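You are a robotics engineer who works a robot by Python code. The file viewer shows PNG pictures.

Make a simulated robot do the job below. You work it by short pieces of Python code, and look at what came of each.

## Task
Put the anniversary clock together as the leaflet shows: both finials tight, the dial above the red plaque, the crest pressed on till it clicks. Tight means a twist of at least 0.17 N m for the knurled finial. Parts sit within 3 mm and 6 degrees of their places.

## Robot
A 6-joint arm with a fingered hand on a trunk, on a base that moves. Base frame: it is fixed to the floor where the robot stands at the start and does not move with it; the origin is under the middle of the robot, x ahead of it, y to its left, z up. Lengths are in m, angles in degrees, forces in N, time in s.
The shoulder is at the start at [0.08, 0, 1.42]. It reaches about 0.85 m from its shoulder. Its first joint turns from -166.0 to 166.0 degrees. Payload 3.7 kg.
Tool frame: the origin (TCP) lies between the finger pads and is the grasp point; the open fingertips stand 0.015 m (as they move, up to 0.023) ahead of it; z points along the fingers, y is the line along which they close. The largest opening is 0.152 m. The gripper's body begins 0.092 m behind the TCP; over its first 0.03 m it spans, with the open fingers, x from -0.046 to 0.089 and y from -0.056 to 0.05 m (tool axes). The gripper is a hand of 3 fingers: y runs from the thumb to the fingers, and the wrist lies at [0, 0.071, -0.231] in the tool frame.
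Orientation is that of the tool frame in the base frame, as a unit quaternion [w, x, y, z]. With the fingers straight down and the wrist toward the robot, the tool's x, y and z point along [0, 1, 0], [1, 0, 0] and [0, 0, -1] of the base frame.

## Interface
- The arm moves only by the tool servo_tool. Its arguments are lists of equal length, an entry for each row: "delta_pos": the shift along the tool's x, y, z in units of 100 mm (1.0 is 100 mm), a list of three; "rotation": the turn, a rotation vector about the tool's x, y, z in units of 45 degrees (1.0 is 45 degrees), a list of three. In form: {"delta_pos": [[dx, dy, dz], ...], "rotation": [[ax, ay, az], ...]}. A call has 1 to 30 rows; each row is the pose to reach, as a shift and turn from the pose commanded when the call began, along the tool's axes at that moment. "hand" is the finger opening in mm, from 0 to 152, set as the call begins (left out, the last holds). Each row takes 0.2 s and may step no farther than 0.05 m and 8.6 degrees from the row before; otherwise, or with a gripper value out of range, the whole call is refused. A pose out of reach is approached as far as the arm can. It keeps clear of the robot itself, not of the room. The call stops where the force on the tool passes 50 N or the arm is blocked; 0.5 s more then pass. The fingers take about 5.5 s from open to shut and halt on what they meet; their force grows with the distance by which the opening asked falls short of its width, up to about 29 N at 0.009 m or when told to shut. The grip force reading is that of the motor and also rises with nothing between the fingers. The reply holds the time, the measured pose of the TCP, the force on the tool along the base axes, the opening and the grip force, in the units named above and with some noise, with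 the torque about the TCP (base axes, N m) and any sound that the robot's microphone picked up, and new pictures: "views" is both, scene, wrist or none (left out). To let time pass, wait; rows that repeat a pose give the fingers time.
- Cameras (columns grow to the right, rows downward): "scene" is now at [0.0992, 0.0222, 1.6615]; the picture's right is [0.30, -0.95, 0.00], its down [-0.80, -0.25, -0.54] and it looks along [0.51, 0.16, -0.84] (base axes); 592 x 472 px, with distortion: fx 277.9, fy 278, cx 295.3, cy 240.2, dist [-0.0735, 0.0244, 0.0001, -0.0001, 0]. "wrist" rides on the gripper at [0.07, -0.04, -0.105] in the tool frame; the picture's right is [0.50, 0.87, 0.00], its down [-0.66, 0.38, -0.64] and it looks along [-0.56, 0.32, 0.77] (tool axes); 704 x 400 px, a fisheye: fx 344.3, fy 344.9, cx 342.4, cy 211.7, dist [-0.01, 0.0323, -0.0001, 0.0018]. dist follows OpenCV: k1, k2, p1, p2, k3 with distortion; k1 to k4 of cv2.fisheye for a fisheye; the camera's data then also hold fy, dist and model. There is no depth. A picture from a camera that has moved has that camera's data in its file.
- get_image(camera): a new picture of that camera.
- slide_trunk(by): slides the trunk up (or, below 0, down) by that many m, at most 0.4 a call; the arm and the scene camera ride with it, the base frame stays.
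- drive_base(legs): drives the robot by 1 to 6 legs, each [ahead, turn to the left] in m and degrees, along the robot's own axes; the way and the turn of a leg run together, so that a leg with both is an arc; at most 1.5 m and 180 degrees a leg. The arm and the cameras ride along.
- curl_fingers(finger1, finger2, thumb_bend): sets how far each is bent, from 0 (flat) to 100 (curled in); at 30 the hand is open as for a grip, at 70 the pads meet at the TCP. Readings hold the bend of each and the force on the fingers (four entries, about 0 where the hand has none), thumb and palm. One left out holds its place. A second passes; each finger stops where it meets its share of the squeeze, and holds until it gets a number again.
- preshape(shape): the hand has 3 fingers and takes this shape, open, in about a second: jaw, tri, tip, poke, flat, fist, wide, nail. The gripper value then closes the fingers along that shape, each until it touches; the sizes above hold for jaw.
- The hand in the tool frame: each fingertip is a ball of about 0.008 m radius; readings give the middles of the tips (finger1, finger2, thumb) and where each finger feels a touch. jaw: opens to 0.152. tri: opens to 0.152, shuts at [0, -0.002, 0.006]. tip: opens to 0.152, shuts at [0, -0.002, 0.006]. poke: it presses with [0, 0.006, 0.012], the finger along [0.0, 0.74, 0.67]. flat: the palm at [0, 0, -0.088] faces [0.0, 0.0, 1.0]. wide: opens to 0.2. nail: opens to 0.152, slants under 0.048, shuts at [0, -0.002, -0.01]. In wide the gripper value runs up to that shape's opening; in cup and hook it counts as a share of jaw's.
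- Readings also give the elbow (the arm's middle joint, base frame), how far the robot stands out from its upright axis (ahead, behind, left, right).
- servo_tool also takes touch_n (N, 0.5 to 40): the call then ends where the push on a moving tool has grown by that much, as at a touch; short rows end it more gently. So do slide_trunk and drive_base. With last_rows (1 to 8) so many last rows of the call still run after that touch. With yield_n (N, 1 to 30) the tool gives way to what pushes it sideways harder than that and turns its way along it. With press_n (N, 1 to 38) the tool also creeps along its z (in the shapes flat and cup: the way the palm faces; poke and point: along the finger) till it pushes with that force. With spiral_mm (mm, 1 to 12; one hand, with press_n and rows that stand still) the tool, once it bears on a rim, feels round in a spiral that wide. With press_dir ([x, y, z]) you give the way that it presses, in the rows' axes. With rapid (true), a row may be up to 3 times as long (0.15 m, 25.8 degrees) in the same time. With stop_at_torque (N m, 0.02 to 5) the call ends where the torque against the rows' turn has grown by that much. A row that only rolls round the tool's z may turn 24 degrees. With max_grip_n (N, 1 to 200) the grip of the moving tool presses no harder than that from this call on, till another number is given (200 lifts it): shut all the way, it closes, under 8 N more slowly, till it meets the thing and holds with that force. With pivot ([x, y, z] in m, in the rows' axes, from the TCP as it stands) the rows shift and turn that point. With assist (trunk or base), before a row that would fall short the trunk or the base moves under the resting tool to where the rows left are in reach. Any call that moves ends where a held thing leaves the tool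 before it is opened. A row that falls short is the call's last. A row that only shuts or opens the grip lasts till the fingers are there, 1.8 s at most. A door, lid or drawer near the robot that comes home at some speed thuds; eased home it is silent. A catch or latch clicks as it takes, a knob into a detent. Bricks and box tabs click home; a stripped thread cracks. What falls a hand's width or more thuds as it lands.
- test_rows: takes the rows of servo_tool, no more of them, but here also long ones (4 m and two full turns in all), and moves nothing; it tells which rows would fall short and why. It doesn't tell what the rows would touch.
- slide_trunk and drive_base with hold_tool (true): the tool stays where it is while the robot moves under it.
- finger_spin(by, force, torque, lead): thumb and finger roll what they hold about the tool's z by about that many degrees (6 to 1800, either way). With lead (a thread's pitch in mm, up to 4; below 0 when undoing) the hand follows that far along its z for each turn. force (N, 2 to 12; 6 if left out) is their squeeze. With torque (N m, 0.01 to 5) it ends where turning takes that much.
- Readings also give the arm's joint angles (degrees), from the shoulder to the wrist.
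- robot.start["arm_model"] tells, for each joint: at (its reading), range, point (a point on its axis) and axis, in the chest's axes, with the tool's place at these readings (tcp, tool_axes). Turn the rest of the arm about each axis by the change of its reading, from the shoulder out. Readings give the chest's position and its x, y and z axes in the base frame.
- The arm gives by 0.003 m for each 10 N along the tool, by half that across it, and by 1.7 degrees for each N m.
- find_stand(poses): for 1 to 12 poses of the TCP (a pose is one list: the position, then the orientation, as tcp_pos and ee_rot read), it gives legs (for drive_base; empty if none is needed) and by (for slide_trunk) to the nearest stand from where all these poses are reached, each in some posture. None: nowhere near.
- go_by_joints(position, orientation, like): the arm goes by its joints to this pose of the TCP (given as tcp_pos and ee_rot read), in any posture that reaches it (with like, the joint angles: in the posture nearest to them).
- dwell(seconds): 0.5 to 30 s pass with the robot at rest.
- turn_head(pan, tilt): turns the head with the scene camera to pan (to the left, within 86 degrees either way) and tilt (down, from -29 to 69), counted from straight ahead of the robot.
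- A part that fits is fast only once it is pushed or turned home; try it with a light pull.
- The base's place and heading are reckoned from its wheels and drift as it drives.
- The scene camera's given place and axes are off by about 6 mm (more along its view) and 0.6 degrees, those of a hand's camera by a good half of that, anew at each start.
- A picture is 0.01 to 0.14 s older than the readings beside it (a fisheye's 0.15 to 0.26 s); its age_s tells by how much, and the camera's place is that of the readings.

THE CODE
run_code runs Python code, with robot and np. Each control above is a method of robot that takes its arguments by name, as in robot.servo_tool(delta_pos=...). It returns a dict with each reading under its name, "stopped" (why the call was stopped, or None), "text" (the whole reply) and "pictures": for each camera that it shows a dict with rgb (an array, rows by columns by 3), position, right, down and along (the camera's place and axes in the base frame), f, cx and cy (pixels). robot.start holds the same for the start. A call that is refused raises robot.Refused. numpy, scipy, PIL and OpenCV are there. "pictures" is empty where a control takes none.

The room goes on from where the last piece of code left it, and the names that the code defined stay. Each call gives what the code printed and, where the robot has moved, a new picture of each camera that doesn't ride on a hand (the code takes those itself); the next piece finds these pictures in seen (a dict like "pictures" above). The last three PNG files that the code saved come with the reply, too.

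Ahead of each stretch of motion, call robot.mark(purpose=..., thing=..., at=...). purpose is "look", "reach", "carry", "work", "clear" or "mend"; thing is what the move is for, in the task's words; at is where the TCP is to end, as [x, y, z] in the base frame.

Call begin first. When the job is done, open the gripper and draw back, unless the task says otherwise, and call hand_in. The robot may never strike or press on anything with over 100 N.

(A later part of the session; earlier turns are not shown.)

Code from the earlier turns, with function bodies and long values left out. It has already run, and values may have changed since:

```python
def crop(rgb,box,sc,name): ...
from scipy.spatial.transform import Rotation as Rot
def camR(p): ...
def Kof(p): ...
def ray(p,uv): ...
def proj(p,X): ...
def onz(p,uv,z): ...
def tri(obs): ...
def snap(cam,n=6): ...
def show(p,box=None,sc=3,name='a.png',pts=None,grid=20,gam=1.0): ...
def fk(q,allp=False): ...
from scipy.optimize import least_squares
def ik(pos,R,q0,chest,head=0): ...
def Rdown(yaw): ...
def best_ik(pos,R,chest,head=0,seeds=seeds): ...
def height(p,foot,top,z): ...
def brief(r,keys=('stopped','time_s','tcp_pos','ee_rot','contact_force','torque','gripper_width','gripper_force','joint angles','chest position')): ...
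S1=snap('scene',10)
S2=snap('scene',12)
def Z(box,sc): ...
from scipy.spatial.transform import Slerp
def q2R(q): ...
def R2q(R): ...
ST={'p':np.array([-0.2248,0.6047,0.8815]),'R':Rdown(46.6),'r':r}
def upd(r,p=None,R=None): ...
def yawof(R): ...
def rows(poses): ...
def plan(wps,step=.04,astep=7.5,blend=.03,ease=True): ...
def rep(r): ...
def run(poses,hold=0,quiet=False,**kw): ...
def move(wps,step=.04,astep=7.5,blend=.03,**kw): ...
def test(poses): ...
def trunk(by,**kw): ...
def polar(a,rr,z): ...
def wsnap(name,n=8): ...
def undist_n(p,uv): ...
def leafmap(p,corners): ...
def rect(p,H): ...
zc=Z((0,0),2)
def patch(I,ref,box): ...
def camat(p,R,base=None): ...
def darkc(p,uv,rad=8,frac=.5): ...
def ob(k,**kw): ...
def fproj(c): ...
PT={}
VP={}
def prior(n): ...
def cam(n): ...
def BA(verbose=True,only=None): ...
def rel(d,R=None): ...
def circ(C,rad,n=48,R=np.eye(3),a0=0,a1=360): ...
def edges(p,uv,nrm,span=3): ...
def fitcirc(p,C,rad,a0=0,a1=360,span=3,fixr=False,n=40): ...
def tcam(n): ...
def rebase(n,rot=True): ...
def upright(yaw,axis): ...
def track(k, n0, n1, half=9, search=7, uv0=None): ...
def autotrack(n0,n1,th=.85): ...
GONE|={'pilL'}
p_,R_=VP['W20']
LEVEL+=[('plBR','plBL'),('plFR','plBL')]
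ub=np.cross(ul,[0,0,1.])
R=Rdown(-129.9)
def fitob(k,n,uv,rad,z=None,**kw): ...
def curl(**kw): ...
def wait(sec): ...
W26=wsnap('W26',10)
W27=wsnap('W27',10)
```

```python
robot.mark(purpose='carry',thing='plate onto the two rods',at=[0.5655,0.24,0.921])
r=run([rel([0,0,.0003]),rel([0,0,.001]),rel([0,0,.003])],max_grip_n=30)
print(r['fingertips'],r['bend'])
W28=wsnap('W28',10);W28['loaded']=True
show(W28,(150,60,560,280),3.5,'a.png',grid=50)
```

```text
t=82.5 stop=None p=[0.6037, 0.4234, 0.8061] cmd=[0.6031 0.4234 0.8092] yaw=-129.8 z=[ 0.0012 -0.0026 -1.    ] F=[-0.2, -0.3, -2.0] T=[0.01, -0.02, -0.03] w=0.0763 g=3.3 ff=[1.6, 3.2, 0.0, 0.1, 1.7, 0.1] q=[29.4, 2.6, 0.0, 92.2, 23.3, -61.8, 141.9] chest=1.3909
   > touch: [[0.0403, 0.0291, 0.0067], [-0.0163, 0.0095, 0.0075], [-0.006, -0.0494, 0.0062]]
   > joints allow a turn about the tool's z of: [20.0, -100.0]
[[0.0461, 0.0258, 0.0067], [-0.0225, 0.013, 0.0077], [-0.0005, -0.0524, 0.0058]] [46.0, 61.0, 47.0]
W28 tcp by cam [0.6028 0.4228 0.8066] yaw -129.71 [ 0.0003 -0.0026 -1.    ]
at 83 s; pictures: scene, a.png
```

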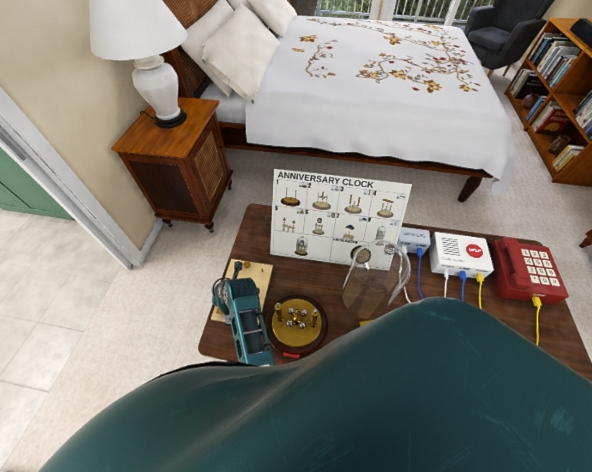

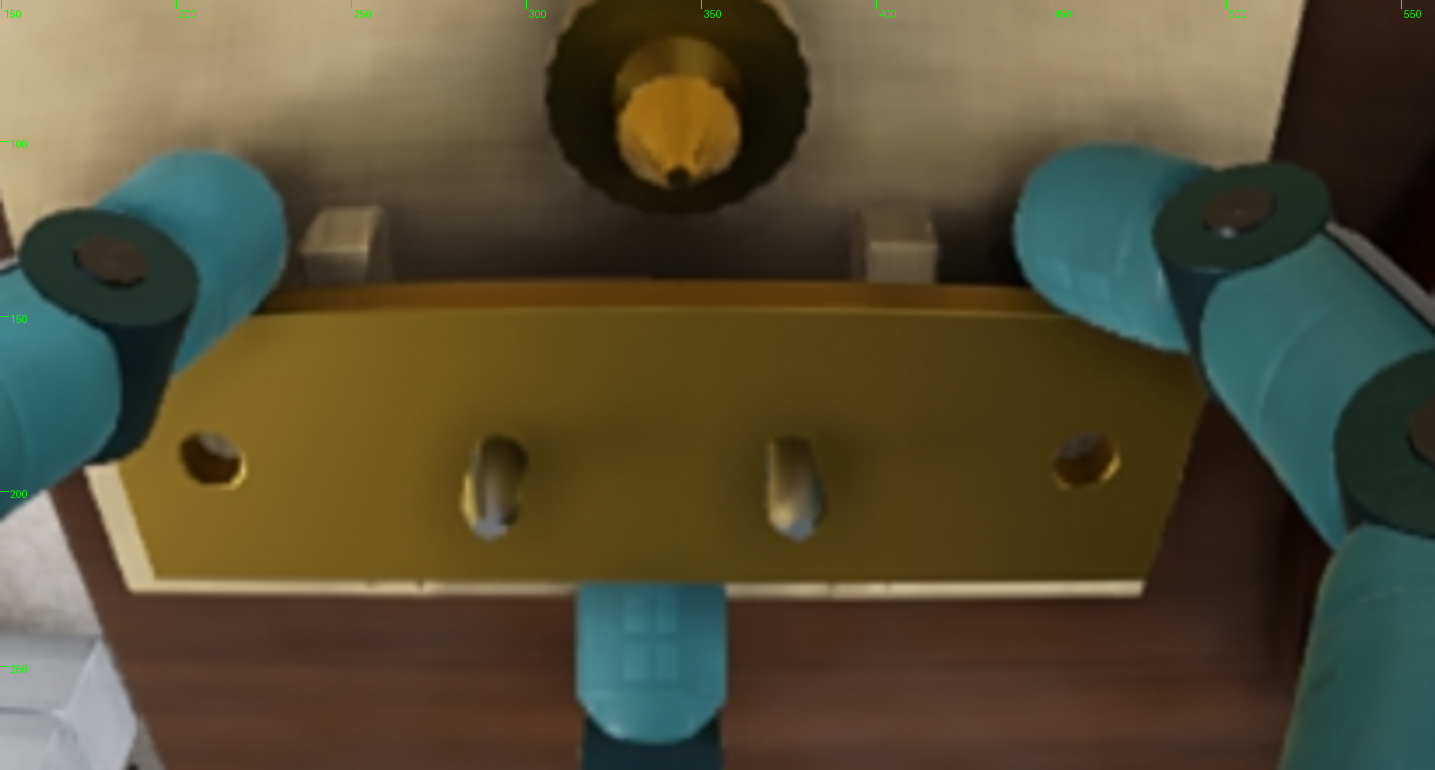

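```python
r=curl(finger1=47.4,thumb_bend=47.7,finger2=66)
W28=wsnap('W28',10);W28['loaded']=True
show(W28,(150,60,560,280),3.5,'a.png',grid=50)
```

```text
t=83.4 stop=None p=[0.6025, 0.4236, 0.8083] cmd=[0.6031 0.4234 0.8092] yaw=-129.8 z=[ 0.0026  0.0012 -1.    ] F=[0.3, -0.1, -0.6] T=[0.08, 0.03, 0.04] w=0.0753 g=7.1 ff=[3.6, 7.4, 0.0, 0.1, 3.6, 0.1] q=[29.5, 2.6, 0.0, 92.3, 23.5, -61.9, 141.8] chest=1.391
   > mean force: [-0.47, -0.17, -1.16]
   > touch: [[0.0401, 0.0291, 0.0055], [-0.0161, 0.0091, 0.009], [-0.0062, -0.0486, 0.0063]]
[[0.0451, 0.0259, 0.0051], [-0.0205, 0.0115, 0.0089], [0.0004, -0.0522, 0.0059]] [47.0, 61.0, 47.0]
W28 tcp by cam [0.603  0.4218 0.8094] yaw -129.65 [ 0.0012 -0.0002 -1.    ]
at 83 s; pictures: scene, a.png
```

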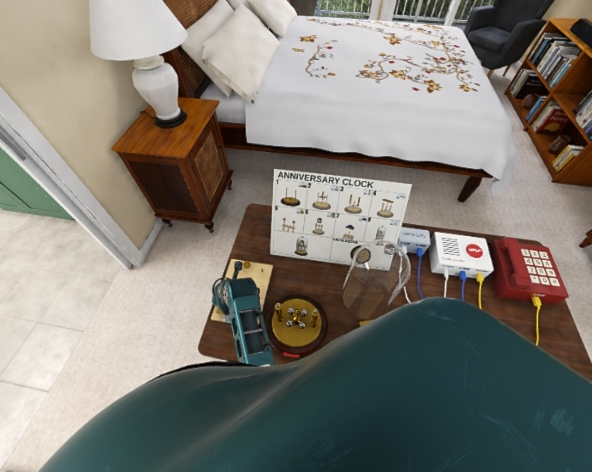

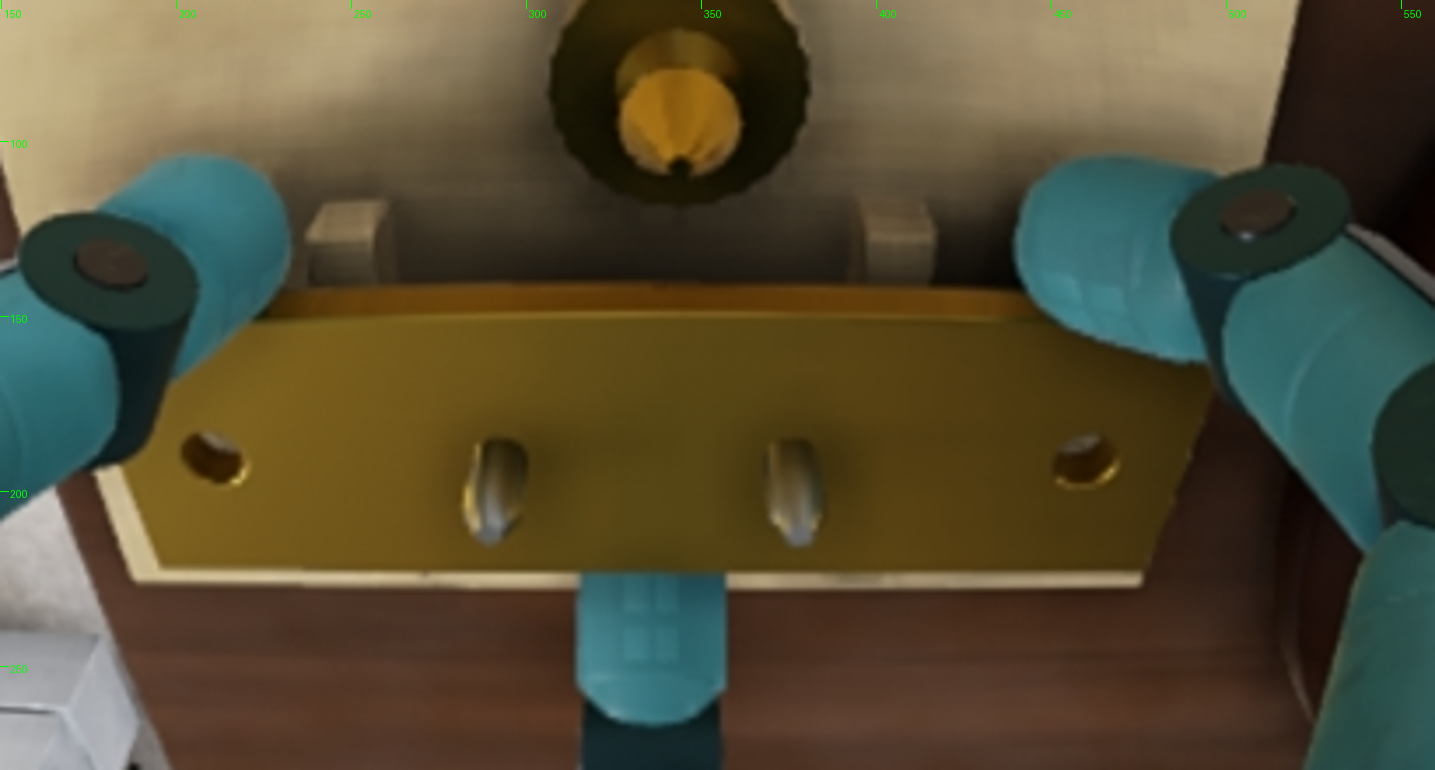

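```python
_plan=plan
def plan(wps,step=.04,astep=7.5,blend=.03,ease=True):
    P=[ST['p']]+[np.array(w[0],float) for w in wps];Rs=[ST['R']]+[w[1] for w in wps]
    L=[max(np.linalg.norm(P[i+1]-P[i])/step,np.degrees(Rot.from_matrix(Rs[i].T@Rs[i+1]).magnitude())/astep,1e-3) for i in range(len(wps))]
    T=np.r_[0,np.cumsum(L)];P=np.array(P);sl=Slerp(T,Rot.from_matrix(Rs))
    n=int(np.ceil(T[-1]-1.3-1e-6))
    w=np.r_[.5,np.ones(max(n,0)),.6,.18,.02]
    ts=np.cumsum(w)/w.sum()*T[-1];out=[]
    for t in ts:
        t=min(t,T[-1]);b=min(blend/step,t,T[-1]-t);tt=np.linspace(t-b,t+b,9)
        out.append((np.array([np.interp(tt,T,P[:,k]).mean() for k in range(3)]),sl(t).as_matrix()))
    return out
GONE|={'holeL','holeR','plBL','plBR','plFL','plFR'}
mid=(PT['rodL']+PT['rodR'])/2
p0=ST['p'].copy()
r=move([(p0+[0,0,.07],R),([0.615,0.35,0.952],R),(np.r_[(mid+ub*.032)[:2],0.952],R)],step=.026,blend=.025)
print(r['fingertips'])
W29=wsnap('W29',16);W29['loaded']=True
show(W29,None,2,'w.png',grid=50)
show(W29,(170,110,520,290),4,'a.png',grid=20)
```

```text
t=86.4 stop=None p=[0.5984, 0.2344, 0.9505] cmd=[0.5971 0.2342 0.952 ] yaw=-129.8 z=[ 0.0019 -0.0007 -1.    ] F=[0.4, -0.4, -3.0] T=[0.0, -0.02, 0.02] w=0.0751 g=6.8 ff=[3.1, 6.7, 0.0, 0.0, 3.3, 0.1] q=[64.5, 7.2, 0.0, 118.7, 38.1, -104.7, 128.9] chest=1.3909
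   > touch: [[0.0397, 0.0285, 0.0063], [-0.0159, 0.0084, 0.0086], [-0.006, -0.0488, 0.0074]]
   > joints allow a turn about the tool's z of: [50.0, -20.0]
[[0.0448, 0.0256, 0.006], [-0.02, 0.0121, 0.0094], [0.0004, -0.0522, 0.0059]]
W29 tcp by cam [0.5986 0.2345 0.9493] yaw -129.80 [ 0.0025  0.0007 -1.    ]
at 86 s; pictures: scene, w.png, a.png
```

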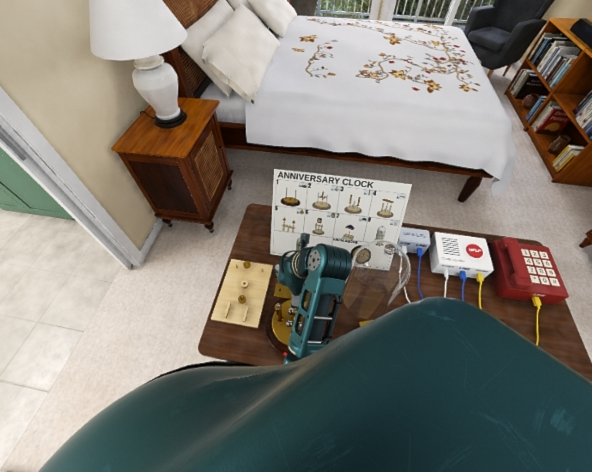

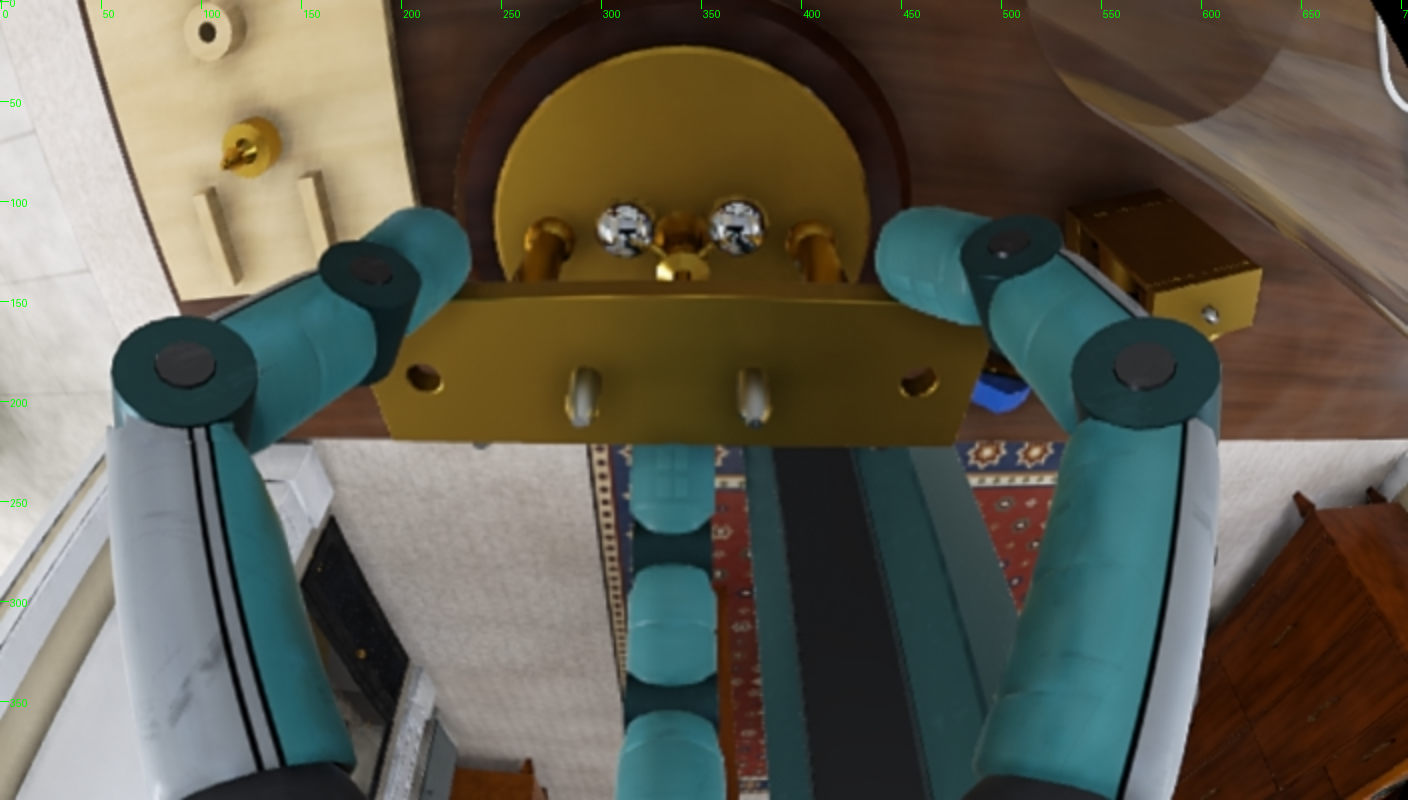

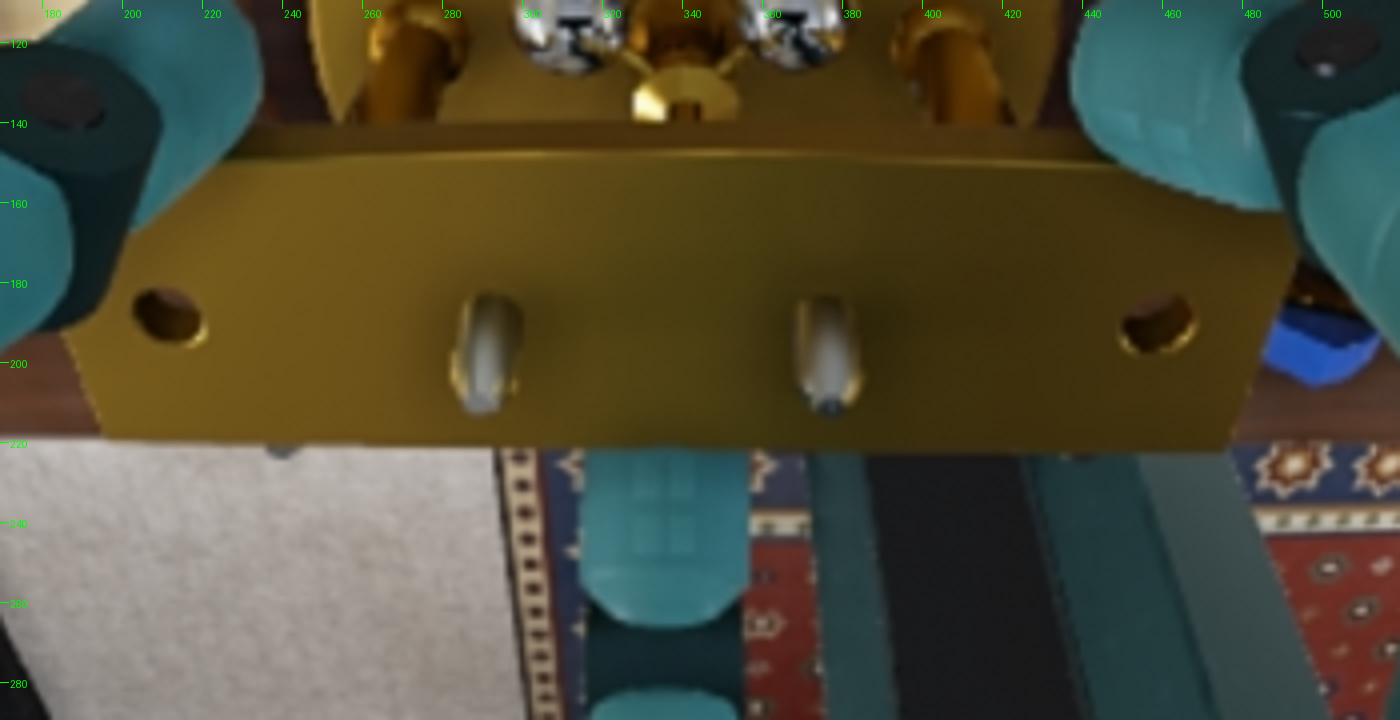

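```python
k22=Z((200,15),5);k21=Z((40,30),7);k29=Z((170,110),4)
ob('pinL',W22=k22(506,708),W21=k21(400,750));ob('pinR',W22=k22(866,707),W21=k21(676,713));GONE|={'pinL','pinR'}
ob('boss',W29=darkc(W29,zc(207,32),9));ob('tray1',W29=zc(181,301));ob('movTBR',W29=zc(1262,270));ob('movTFR',W29=zc(1253,324));ob('movBBR',W29=zc(1158,190));ob('movBBL',W29=zc(1066,209))
BA(only=['W29','pinL','pinR','rodL','rodR'])
pc=(PT['holeL']+PT['holeR'])/2;ul=PT['holeL']-PT['holeR'];ul[2]=0;ul/=np.linalg.norm(ul);ub=np.cross(ul,[0,0,1.])
RP0=np.array([ub,ul,[0,0,1]]).T
pins=np.array([RP0.T@(PT[k]-pc) for k in('pinL','pinR')]);print(pins)
print('rod tips predicted',proj(cam('W29'),np.array([PT['rodL'],PT['rodR']])))
def seg(a,b,n): return np.linspace(a,b,n),np.tile((np.array(b)-a)/np.linalg.norm(np.array(b)-a),(n,1))
def cseg(C,rad,n=16):
    t=np.linspace(0,2*np.pi,n,endpoint=False);return C+rad*np.c_[np.cos(t),np.sin(t),0*t],np.c_[-np.sin(t),np.cos(t),0*t]
def fitmodel(p,segs,t,R,pts=None,spans=(4,2,1.5),dof=None):
    M=np.vstack([s[0] for s in segs]);D=np.vstack([s[1] for s in segs]);t=np.array(t,float)
    dof=np.ones(6) if dof is None else np.array(dof)
    for sp in spans:
        uv=proj(p,t+M@R.T);tg=proj(p,t+(M+1e-4*D)@R.T)-uv;tg/=np.linalg.norm(tg,axis=1)[:,None];nr=tg[:,::-1]*[1,-1]
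        E=edges(p,uv,nr,sp)[:,:2]
        def un(x): x=x*dof;return t+x[:3]*1e-3,Rot.from_rotvec(x[3:],degrees=True).as_matrix()@R
        def fun(x):
            t1,R1=un(x);res=[((proj(p,t1+M@R1.T)-E)*nr).sum(1),x*1e-3]
            if pts: res+=[(2*(proj(p,t1+R1@np.array(m))-u)) for m,u in pts]
            return np.concatenate(res)
        so=least_squares(fun,np.zeros(6),loss='cauchy',f_scale=.6);t,R=un(so.x)
    return t,R,np.median(np.abs(so.fun[:len(M)])),proj(p,t+M@R.T)
def pnp(p,pts,t,R):
    def un(x): return t+x[:3]*1e-3,Rot.from_rotvec(x[3:],degrees=True).as_matrix()@R
    so=least_squares(lambda x:np.concatenate([proj(p,un(x)[0]+un(x)[1]@np.array(m))-u for m,u in pts]),np.zeros(6));print('pnp res',so.fun.round(1));return un(so.x)
hw,hl=.0186,.0627
PL=[seg([hw,-.038,0],[hw,.038,0],20),seg([-hw,-.06,0],[-hw,.06,0],24),seg([-.017,hl,0],[-.004,hl,0],6),seg([-.017,-hl,0],[.003,-hl,0],6),cseg(np.array([0,.05,0]),.0036),cseg(np.array([0,-.05,0]),.0036)]
t_=tcam('W29')
pp=[([0,.05,0],k29(170,318)),([0,-.05,0],k29(1158,323)),([-hw,hl,0],k29(105,438)),([-hw,-hl,0],k29(1229,453)),(pins[0],k29(481,405)),(pins[1],k29(831,406))]
t0,R0_=pnp(t_,pp,np.array([0,0,.004]),R.T@RP0)
tp,Rp,e,uv=fitmodel(t_,PL,t0,R0_,pts=pp[4:],spans=(2,1.5))
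print(t0,tp,e,Rot.from_matrix(RP0.T@R@R0_).as_rotvec(degrees=True),Rot.from_matrix(RP0.T@R@Rp).as_rotvec(degrees=True))
t24=fitmodel(tcam('W24'),PL,[0,0,.003],R.T@RP0,pts=[(pins[0],zc(579,429)),(pins[1],zc(755,430))]);print('ref',t24[0],Rot.from_matrix(RP0.T@R@t24[1]).as_rotvec(degrees=True),t24[2])
show(W29,(170,90,520,260),4,'a.png',pts=np.r_[uv,proj(cam('W29'),np.r_[circ(PT['rodL'],.0022,12),circ(PT['rodR'],.0022,12),circ(PT['rodLf'],.0093,24),circ(PT['rodRf'],.0093,24)])])
```

```text
HE [ 0.31  2.91  1.07 -0.3   0.08 -0.08] sd [0.97 0.59 1.59 0.09 0.08 0.08] rms 0.35
W29 [0.5978 0.2352 0.9491] -cmd(mm) [ 0.7  1.  -2.9] [0.08 0.01 0.11]
rodR [0.5573 0.1903 0.928 ] maxres 0.4
rodL [0.5744 0.2889 0.9281] maxres 1.4
pinL [0.6061 0.4386 0.8157] maxres 0.4
pinR [0.6004 0.4073 0.8151] maxres 0.2
[[ 0.0001  0.0156  0.0127]
 [-0.0002 -0.0163  0.0121]]
rod tips predicted [[239.2324 219.7659]
 [438.7266 220.738 ]]
pnp res [-0.6 -0.7  0.2  0.1  0.8  0.6 -0.5 -0.1 -0.3  0.   0.4  0.1]
[ 0.0004 -0.0008  0.0028] [ 0.0004 -0.0007  0.0028] 0.2521172123531086 [-0.9185 -4.321   0.1021] [-0.4431 -3.3578 -0.1742]
ref [-0.0006 -0.0008  0.0012] [-0.6237  1.2523  0.4255] 0.19115297682682722
at 86 s; pictures: a.png
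```

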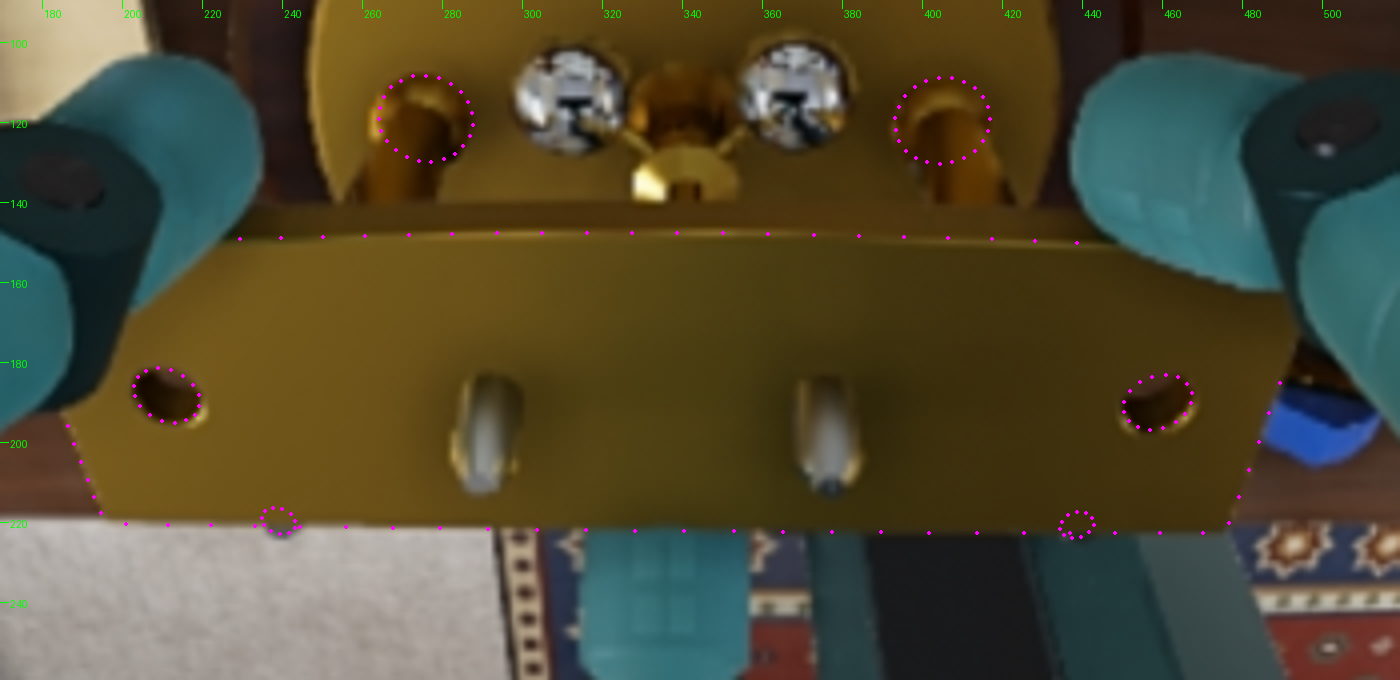

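```python
ob('rodL',W29=(239.6,220.6));ob('rodR',W29=(438.6,221.5))
BA(only=['W29','rodL','rodR'])
t_=tcam('W29')
Rp=R.T@RP0@Rot.from_rotvec([-.3,-4.3,-.3],degrees=True).as_matrix()
tp,Rp,e,uv=fitmodel(t_,PL,tp,Rp,pts=pp[4:],spans=(2,1.5),dof=[1,1,1,0,0,1]);print(tp,e,Rot.from_matrix(RP0.T@R@Rp).as_rotvec(degrees=True))
mid=(PT['rodL']+PT['rodR'])/2;vl=PT['rodL']-PT['rodR'];vl[2]=0;vl/=np.linalg.norm(vl);vb=np.cross(vl,[0,0,1.]);RB=np.array([vb,vl,[0,0,1]]).T
Rt=RB@Rp.T;print(yawof(Rt),Rt[:,2])
rebase('W29')
r=move([(mid+[0,0,.016]-Rt@tp,Rt),(mid+[0,0,.009]-Rt@tp,Rt)],step=.012,blend=.004)
W30=wsnap('W30',16);W30['loaded']=True
GONE|={'rodL','rodR'}
autotrack('W29','W30')
show(W30,None,2,'w.png',grid=50)
```

```text
HE [ 0.31  2.92  1.12 -0.31  0.07 -0.08] sd [0.96 0.58 1.59 0.09 0.08 0.08] rms 0.35
W29 [0.598  0.2352 0.949 ] -cmd(mm) [ 0.9  1.  -3. ] [0.08 0.06 0.11]
rodR [0.5572 0.1903 0.9281] maxres 0.4
rodL [0.5743 0.2888 0.9281] maxres 1.5
[ 0.0004 -0.0007  0.0027] 0.3073912943032475 [-0.3029 -4.2998 -0.3774]
-129.44105919135345 [-0.073   0.0178 -0.9972]
t=88.0 stop=None p=[0.5653, 0.2395, 0.9417] cmd=[0.5652 0.2393 0.9398] yaw=-129.6 z=[-0.0748  0.0164 -0.9971] F=[0.7, -0.3, -2.4] T=[0.0, 0.0, -0.01] w=0.0751 g=6.4 ff=[3.3, 6.6, 0.0, 0.0, 3.4, 0.1] q=[65.4, 4.5, 0.0, 120.6, 38.6, -108.2, 130.4] chest=1.3909
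   > touch: [[0.0396, 0.0286, 0.0057], [-0.0156, 0.0084, 0.0092], [-0.0053, -0.049, 0.0071]]
   > joints allow a turn about the tool's z of: [50.0, -10.0]
W30 tcp by cam [0.5659 0.2383 0.9403] yaw -129.58 [-0.0749  0.0153 -0.9971]
[('tray1', 0.96), ('movBBR', 0.96), ('movTBR', 0.96), ('movTFR', 0.96)]
at 88 s; pictures: scene, w.png
```

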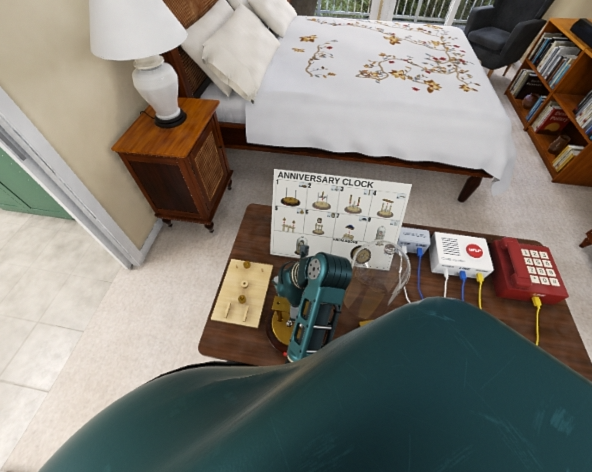

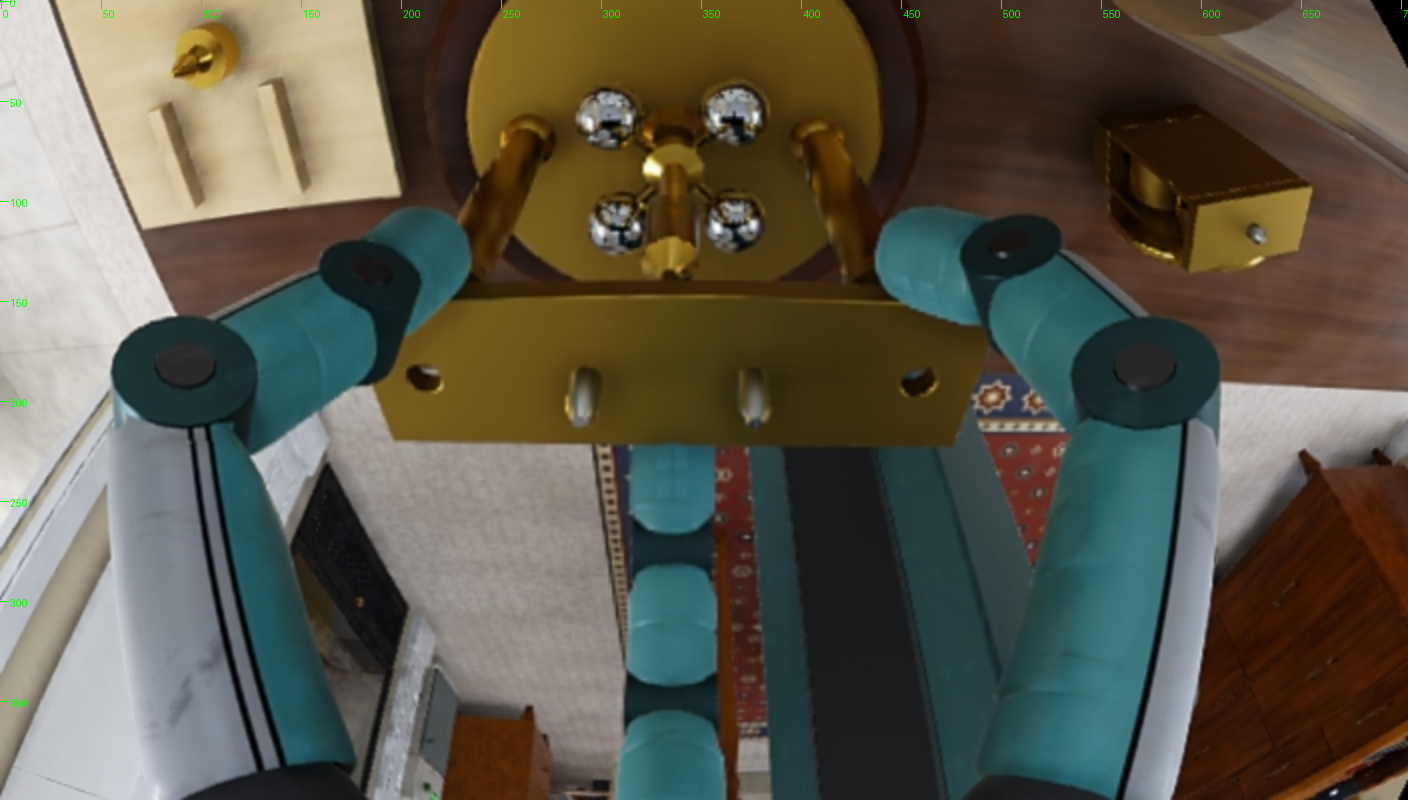

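```python
ob('tray2',W30=zc(399,196));ob('movTFL',W30=zc(1190,272));ob('movBBL',W30=zc(1096,120))
PT['disc']=np.r_[mid[:2],0.8095]
Es=[]
for n,a0,a1 in [('W5',-100,80),('W7',-170,-50),('W12',-130,130),('W13',-130,130),('W15',-120,60),('W19',50,280),('W29',-115,95),('W30',-140,120)]:
    Es.append(fitob('disc',n,proj(cam(n),PT['disc']),.0712,a0=a0,a1=a1,n=60))
fitob('finN','W29',proj(cam('W29'),PT['finN']),.0122,span=2,fixr=True);fitob('finN','W30',proj(cam('W30'),PT['finN']),.0122,span=2,fixr=True)
BA(only=['W29','W30','rodL','rodR','disc','sock'])
p_,R_=VP['W30']
for sg,k in((1,'rodL'),(-1,'rodR')): print(k,(p_+R_@(tp+Rp@[0,.05*sg,-.0055])-PT[k])*1e3)
show(W30,(190,0,490,230),4.5,'a.png',pts=np.r_[Es[-1],proj(cam('W30'),np.r_[circ(PT['rodL'],.0022,12),circ(PT['rodR'],.0022,12),circ(PT['rodLf'],.0093,24),circ(PT['rodRf'],.0093,24)])])
```

```text
Traceback (most recent call last):
  File "code57", line 6, in <module>
    Es.append(fitob('disc',n,proj(cam(n),PT['disc']),.0712,a0=a0,a1=a1,n=60))
              ~~~~~^^^^^^^^^^^^^^^^^^^^^^^^^^^^^^^^^^^^^^^^^^^^^^^^^^^^^^^^^
TypeError: fitob() got multiple values for argument 'n'
at 88 s; pictures: none, as the robot has not moved
```

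```python
Es=[]
for n,a0,a1 in [('W5',-100,80),('W12',-130,130),('W13',-130,130),('W15',-100,60),('W19',50,280),('W29',-115,95)]:
    Es.append(fitob('disc',n,proj(cam(n),PT['disc']),.0712,a0=a0,a1=a1))
fitob('finN','W29',proj(cam('W29'),PT['finN']),.0122,span=2,fixr=True);fitob('finN','W30',proj(cam('W30'),PT['finN']),.0122,span=2,fixr=True)
BA(only=['W29','W30','rodL','rodR','disc','sock'])
p_,R_=VP['W30']
for sg,k in((1,'rodL'),(-1,'rodR')): print(k,(p_+R_@(tp+Rp@[0,.05*sg,-.0055])-PT[k])*1e3)
show(W30,(190,0,490,230),4.5,'a.png',pts=proj(cam('W30'),np.r_[circ(PT['disc'],.0712,60),circ(PT['rodL'],.0022,12),circ(PT['rodR'],.0022,12),circ(PT['rodLf'],.0093,24),circ(PT['rodRf'],.0093,24)]))
```

```text
disc W5 [0.5658 0.2398 0.8095] 0.0735 0.08 [351.9 128.4]
disc W12 [0.5659 0.2395 0.8095] 0.07351 0.13 [311.3  79.8]
disc W13 [0.5657 0.2393 0.8095] 0.07362 0.11 [283.4  83.9]
disc W15 [0.5654 0.2406 0.8095] 0.07303 0.06 [259.1 149.8]
disc W19 [0.5662 0.2403 0.8095] 0.07319 0.15 [417.5  59.8]
disc W29 [0.5663 0.2394 0.8095] 0.07342 0.08 [340.6 117.1]
finN W29 [0.6433 0.4126 0.8006] 0.0122 0.2 [122.4  75.2]
finN W30 [0.6443 0.4115 0.8006] 0.0122 0.12 [99.7 29.1]
HE [-0.07  3.14  1.91 -0.32  0.06 -0.09] sd [0.94 0.57 1.55 0.09 0.08 0.08] rms 0.35
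W29 [0.598  0.2354 0.949 ] -cmd(mm) [ 0.9  1.2 -3. ] [0.08 0.08 0.12]
W30 [0.5646 0.2385 0.9413] -cmd(mm) [-0.6 -0.8  1.4] [ 0.03  0.06 -0.03]
rodR [0.557  0.1906 0.9274] maxres 0.4
sock [0.5655 0.2397 0.8223] maxres 0.0
rodL [0.574  0.289  0.9274] maxres 1.6
disc [0.5654 0.2401 0.8082] maxres 0.4
rodL [-0.1638 -1.0075  5.494 ]
rodR [-0.5183 -1.0959  5.8221]
at 88 s; pictures: a.png
```

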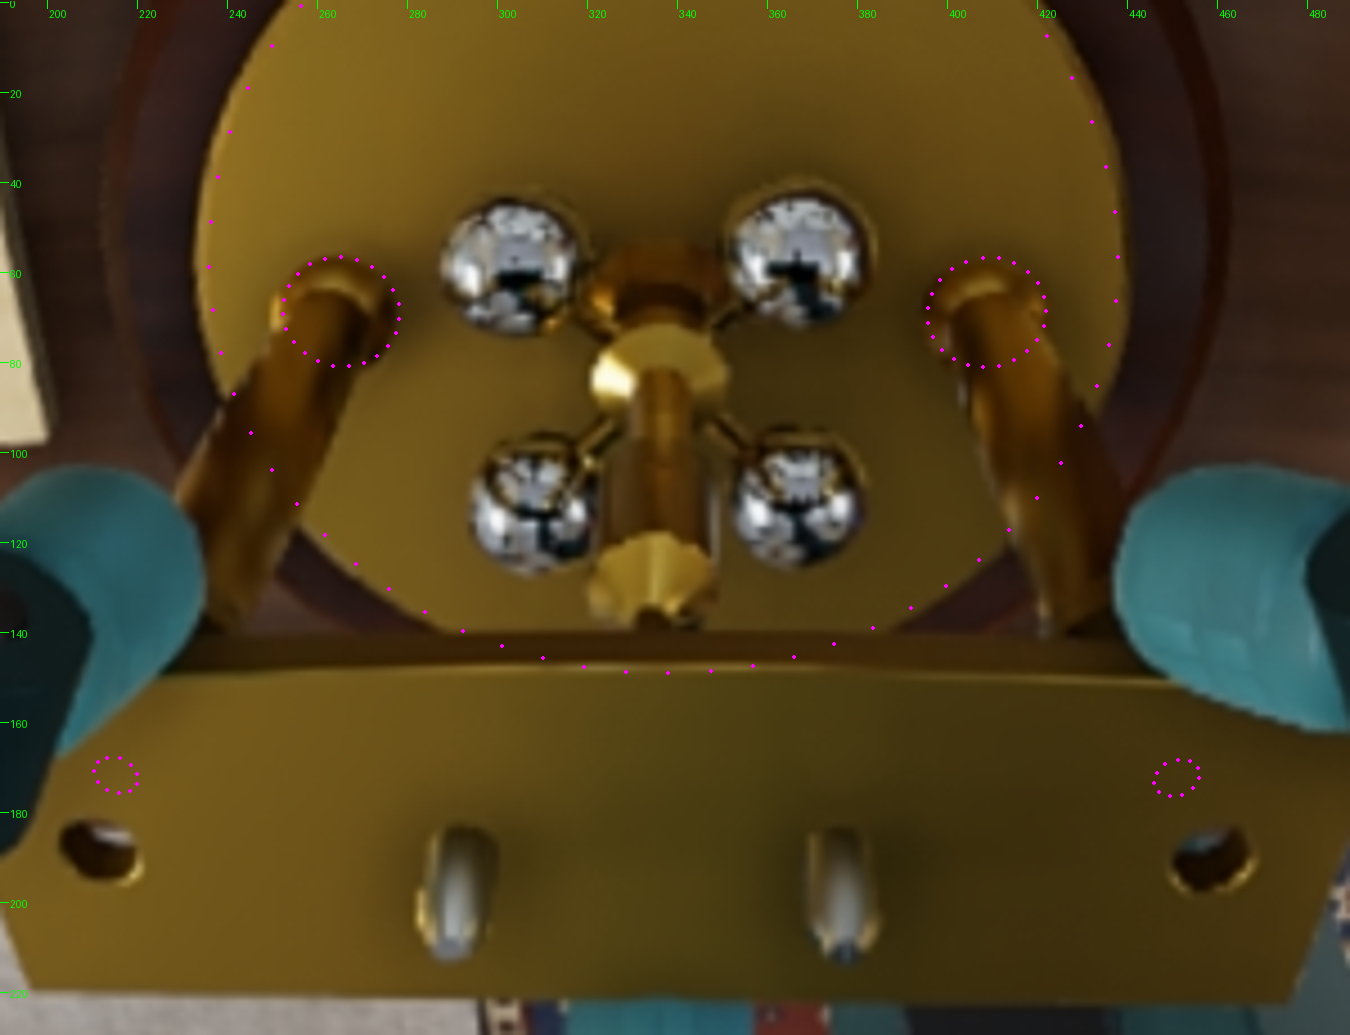

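```python
tp,Rp,e,uv=fitmodel(tcam('W30'),PL,tp,Rp,pts=pp[4:],spans=(3,2,1.5),dof=[1,1,1,0,0,1])
errs=[(p_+R_@(tp+Rp@[0,.05*sg,-.0055])-PT[k]) for sg,k in((1,'rodL'),(-1,'rodR'))];print(tp,np.array(errs)*1e3)
dxy=-np.mean(errs,0)[:2]
rebase('W30');p0=ST['p'].copy();Rk=ST['R'].copy()
zs=np.r_[.001,np.arange(.0025,.0236,.0015)]
r=run([(p0+np.r_[dxy,-z],Rk) for z in zs],touch_n=3)
W31=wsnap('W31',10);W31['loaded']=True
show(W31,None,2,'w.png',grid=50)
```

```text
[ 0.     -0.0005  0.0036] [[-0.7323 -0.8449  4.6474]
 [-0.9231 -0.962   4.9625]]
t=92.0 stop=stopped in row 16: the force on the tool changed by as much as was asked; the commanded pose now lies on the row's line, as far along as the tool got p=[0.5671, 0.2403, 0.9216] cmd=[0.5671 0.2403 0.9216] yaw=-129.6 z=[-0.0748  0.0164 -0.9971] F=[0.5, 0.2, -1.8] T=[0.03, 0.03, 0.02] w=0.075 g=7.2 ff=[3.4, 6.9, 0.0, 0.0, 3.6, 0.0] q=[65.2, 3.1, 0.0, 117.4, 37.8, -104.5, 127.6] chest=1.3909
   > touch: [[0.0407, 0.029, 0.0059], [-0.0159, 0.0094, 0.0085], [-0.0055, -0.0488, 0.0072]]
   > joints allow a turn about the tool's z of: [50.0, -20.0]
   > stopped in row 16: the force on the tool changed by as much as was asked; the commanded pose now lies on the row's line, as far along as the tool got
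W31 tcp by cam [0.5673 0.2376 0.9203] yaw -129.57 [-0.0719  0.0161 -0.9973]
at 92 s; pictures: scene, w.png
```

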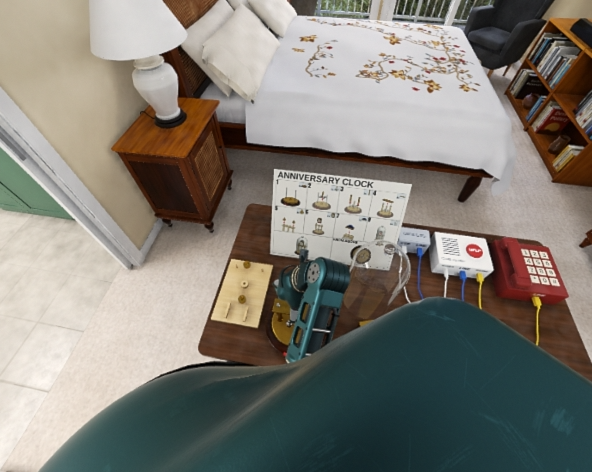

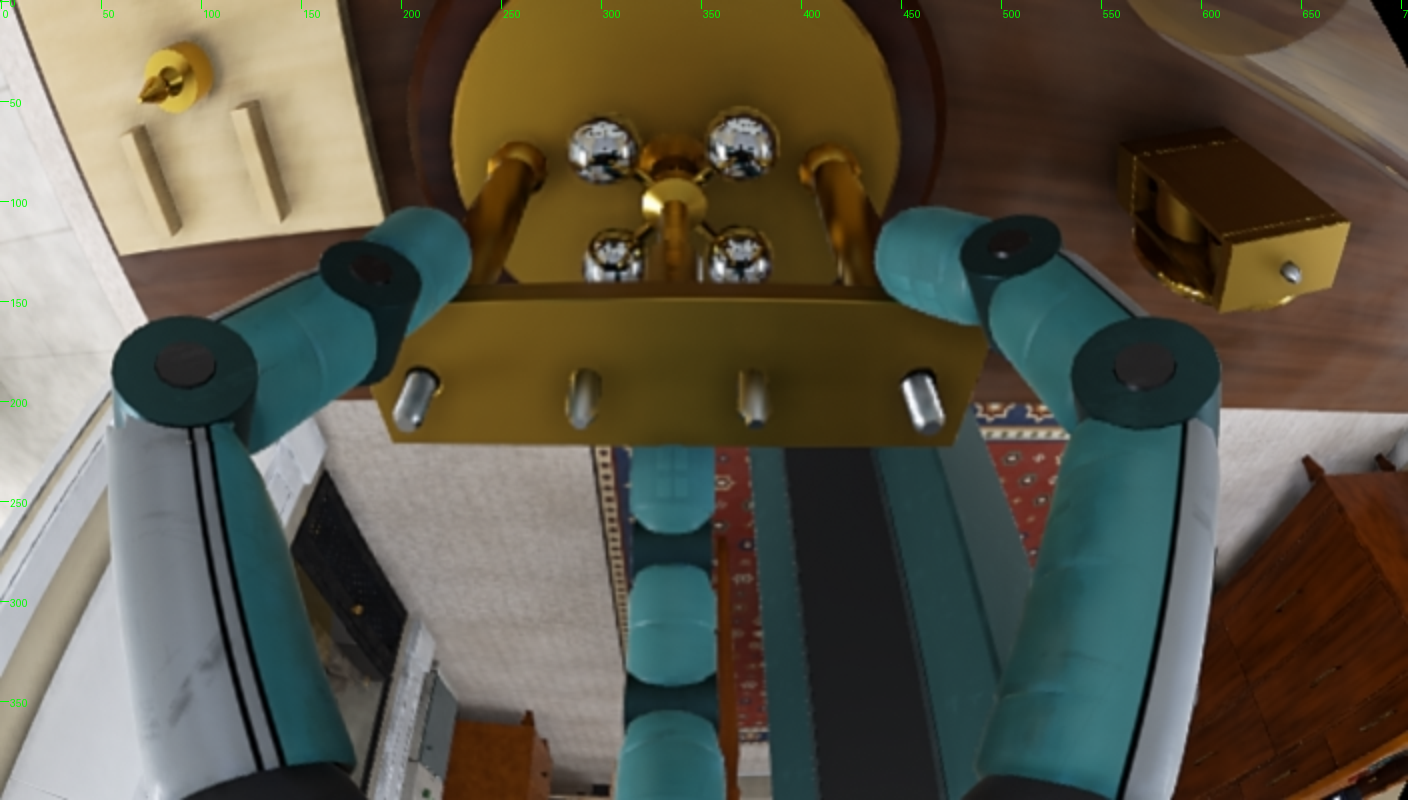

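```python
zd=Z((340,185),7)
print('knob',tri([(S1,zc(772,511)),(S2,zd(515,113))]))
print('knob radius',46/7/278*np.linalg.norm(tri([(S1,zc(772,511)),(S2,zd(515,113))])[0]-S2['position'])*.87)
def sweep(rr,dz):
    q=np.array([0,30,0,80,30,-80,140.]);ms=[]
    for yaw in range(-160,161,20):
        q,e=ik([.08+rr,0,dz],Rdown(yaw),q,np.zeros(3))
        if e>5e-4: return 'to%4d'%(yaw-20)
        ms.append(min(q[5]+115,q[3]-12))
    return 'ok%4d'%min(ms)
for dz in(-.40,-.45,-.5,-.52,-.545):
    print(dz,[sweep(rr,dz) for rr in(.31,.38,.41,.43,.45,.47,.49,.52,.55)])
```

```text
knob (array([0.6647, 0.0098, 1.0732]), [array([0.2, 0.1]), array([-0.3, -0.1])])
knob radius 0.01200074221951901
-0.4 ['to-120', 'to-120', 'to-120', 'to-120', 'to-100', 'to-100', 'to-100', 'to -80', 'to -80']
-0.45 ['to-120', 'to-100', 'to-100', 'to-100', 'to-100', 'to -80', 'to -80', 'to -60', 'to -80']
-0.5 ['to-100', 'to-100', 'to -80', 'to -80', 'to -80', 'to -60', 'to -60', 'to -80', 'to-100']
-0.52 ['to-100', 'to -80', 'to -80', 'to -80', 'to -60', 'to -40', 'to -60', 'to-100', 'to-120']
-0.545 ['to -80', 'to -80', 'to -60', 'to -60', 'to -20', 'to -60', 'to -80', 'to-100', 'to-120']
at 92 s; pictures: none, as the robot has not moved
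```

```python
PT['finF']=np.array([.771,.409,.8005])
fitob('finF','W10',zc(498,153),.0122);fitob('finF','W11',zc(460,217),.0122);fitob('finF','W17',zc(780,142),.0122);E=fitob('finF','W18',zc(800,225),.0122)
LEVEL+=[('finF','finN')]
BA(only=['finF','finN'])
ST['p']=(W31['tp']+ST['p'])/2;ST['R']=Rk
robot.mark(purpose='clear',thing='plate',at=[0.57,0.245,0.965])
r=robot.preshape(shape='tip');upd(r,ST['p'],ST['R']);rep(r);print(r['fingertips'],r['bend'])
W32=wsnap('W32',10);W32['loaded']=True
show(W32,None,2,'w.png',grid=50)
R=Rdown(-135);g=np.r_[PT['finF'][:2],0.80]
pl=plan([(ST['p']+[0,0,.045],Rk),([0.66,0.31,0.96],R),(g+[0,0,.09],R),(g+[0,0,.045],R)],step=.03,blend=.02)
test(pl+[(g,R)])
```

```text
finF W10 [0.7691 0.4091 0.8005] 0.01234 0.07 [249.2  75.8]
finF W11 [0.7689 0.4095 0.8005] 0.01231 0.1 [229.1 109.7]
finF W17 [0.7689 0.409  0.8005] 0.01217 0.07 [389.7  71.1]
finF W18 [0.7689 0.4091 0.8005] 0.0122 0.08 [399.8 113.3]
HE [-0.08  3.14  1.94 -0.32  0.06 -0.1 ] sd [0.94 0.57 1.55 0.09 0.08 0.08] rms 0.35
finN [0.6425 0.4127 0.8003] maxres 0.9
finF [0.7689 0.4092 0.8003] maxres 0.4
t=92.9 stop=None p=[0.5672, 0.2403, 0.9215] cmd=[0.5672 0.2389 0.921 ] yaw=-129.6 z=[-0.073   0.0157 -0.9972] F=[0.0, 0.5, -0.3] T=[0.02, 0.01, -0.02] w=0.1427 g=0.1 ff=[0.1, 0.0, 0.0, 0.0, 0.0, 0.0] q=[65.2, 3.1, 0.0, 117.4, 37.8, -104.5, 127.5] chest=1.3909
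[[0.072, 0.0415, 0.0057], [-0.0719, 0.0412, 0.007], [-0.0006, -0.0829, 0.0062]] [31.0, 31.0, 33.0]
W32 tcp by cam [0.5672 0.2376 0.9203] yaw -129.56 [-0.0715  0.0152 -0.9973]
every row is in reach
fingertips at the last pose, as now bent (base frame): [[0.789, 0.331, 0.794], [0.686, 0.433, 0.793], [0.827, 0.471, 0.793]]
at 93 s; pictures: scene, w.png
```

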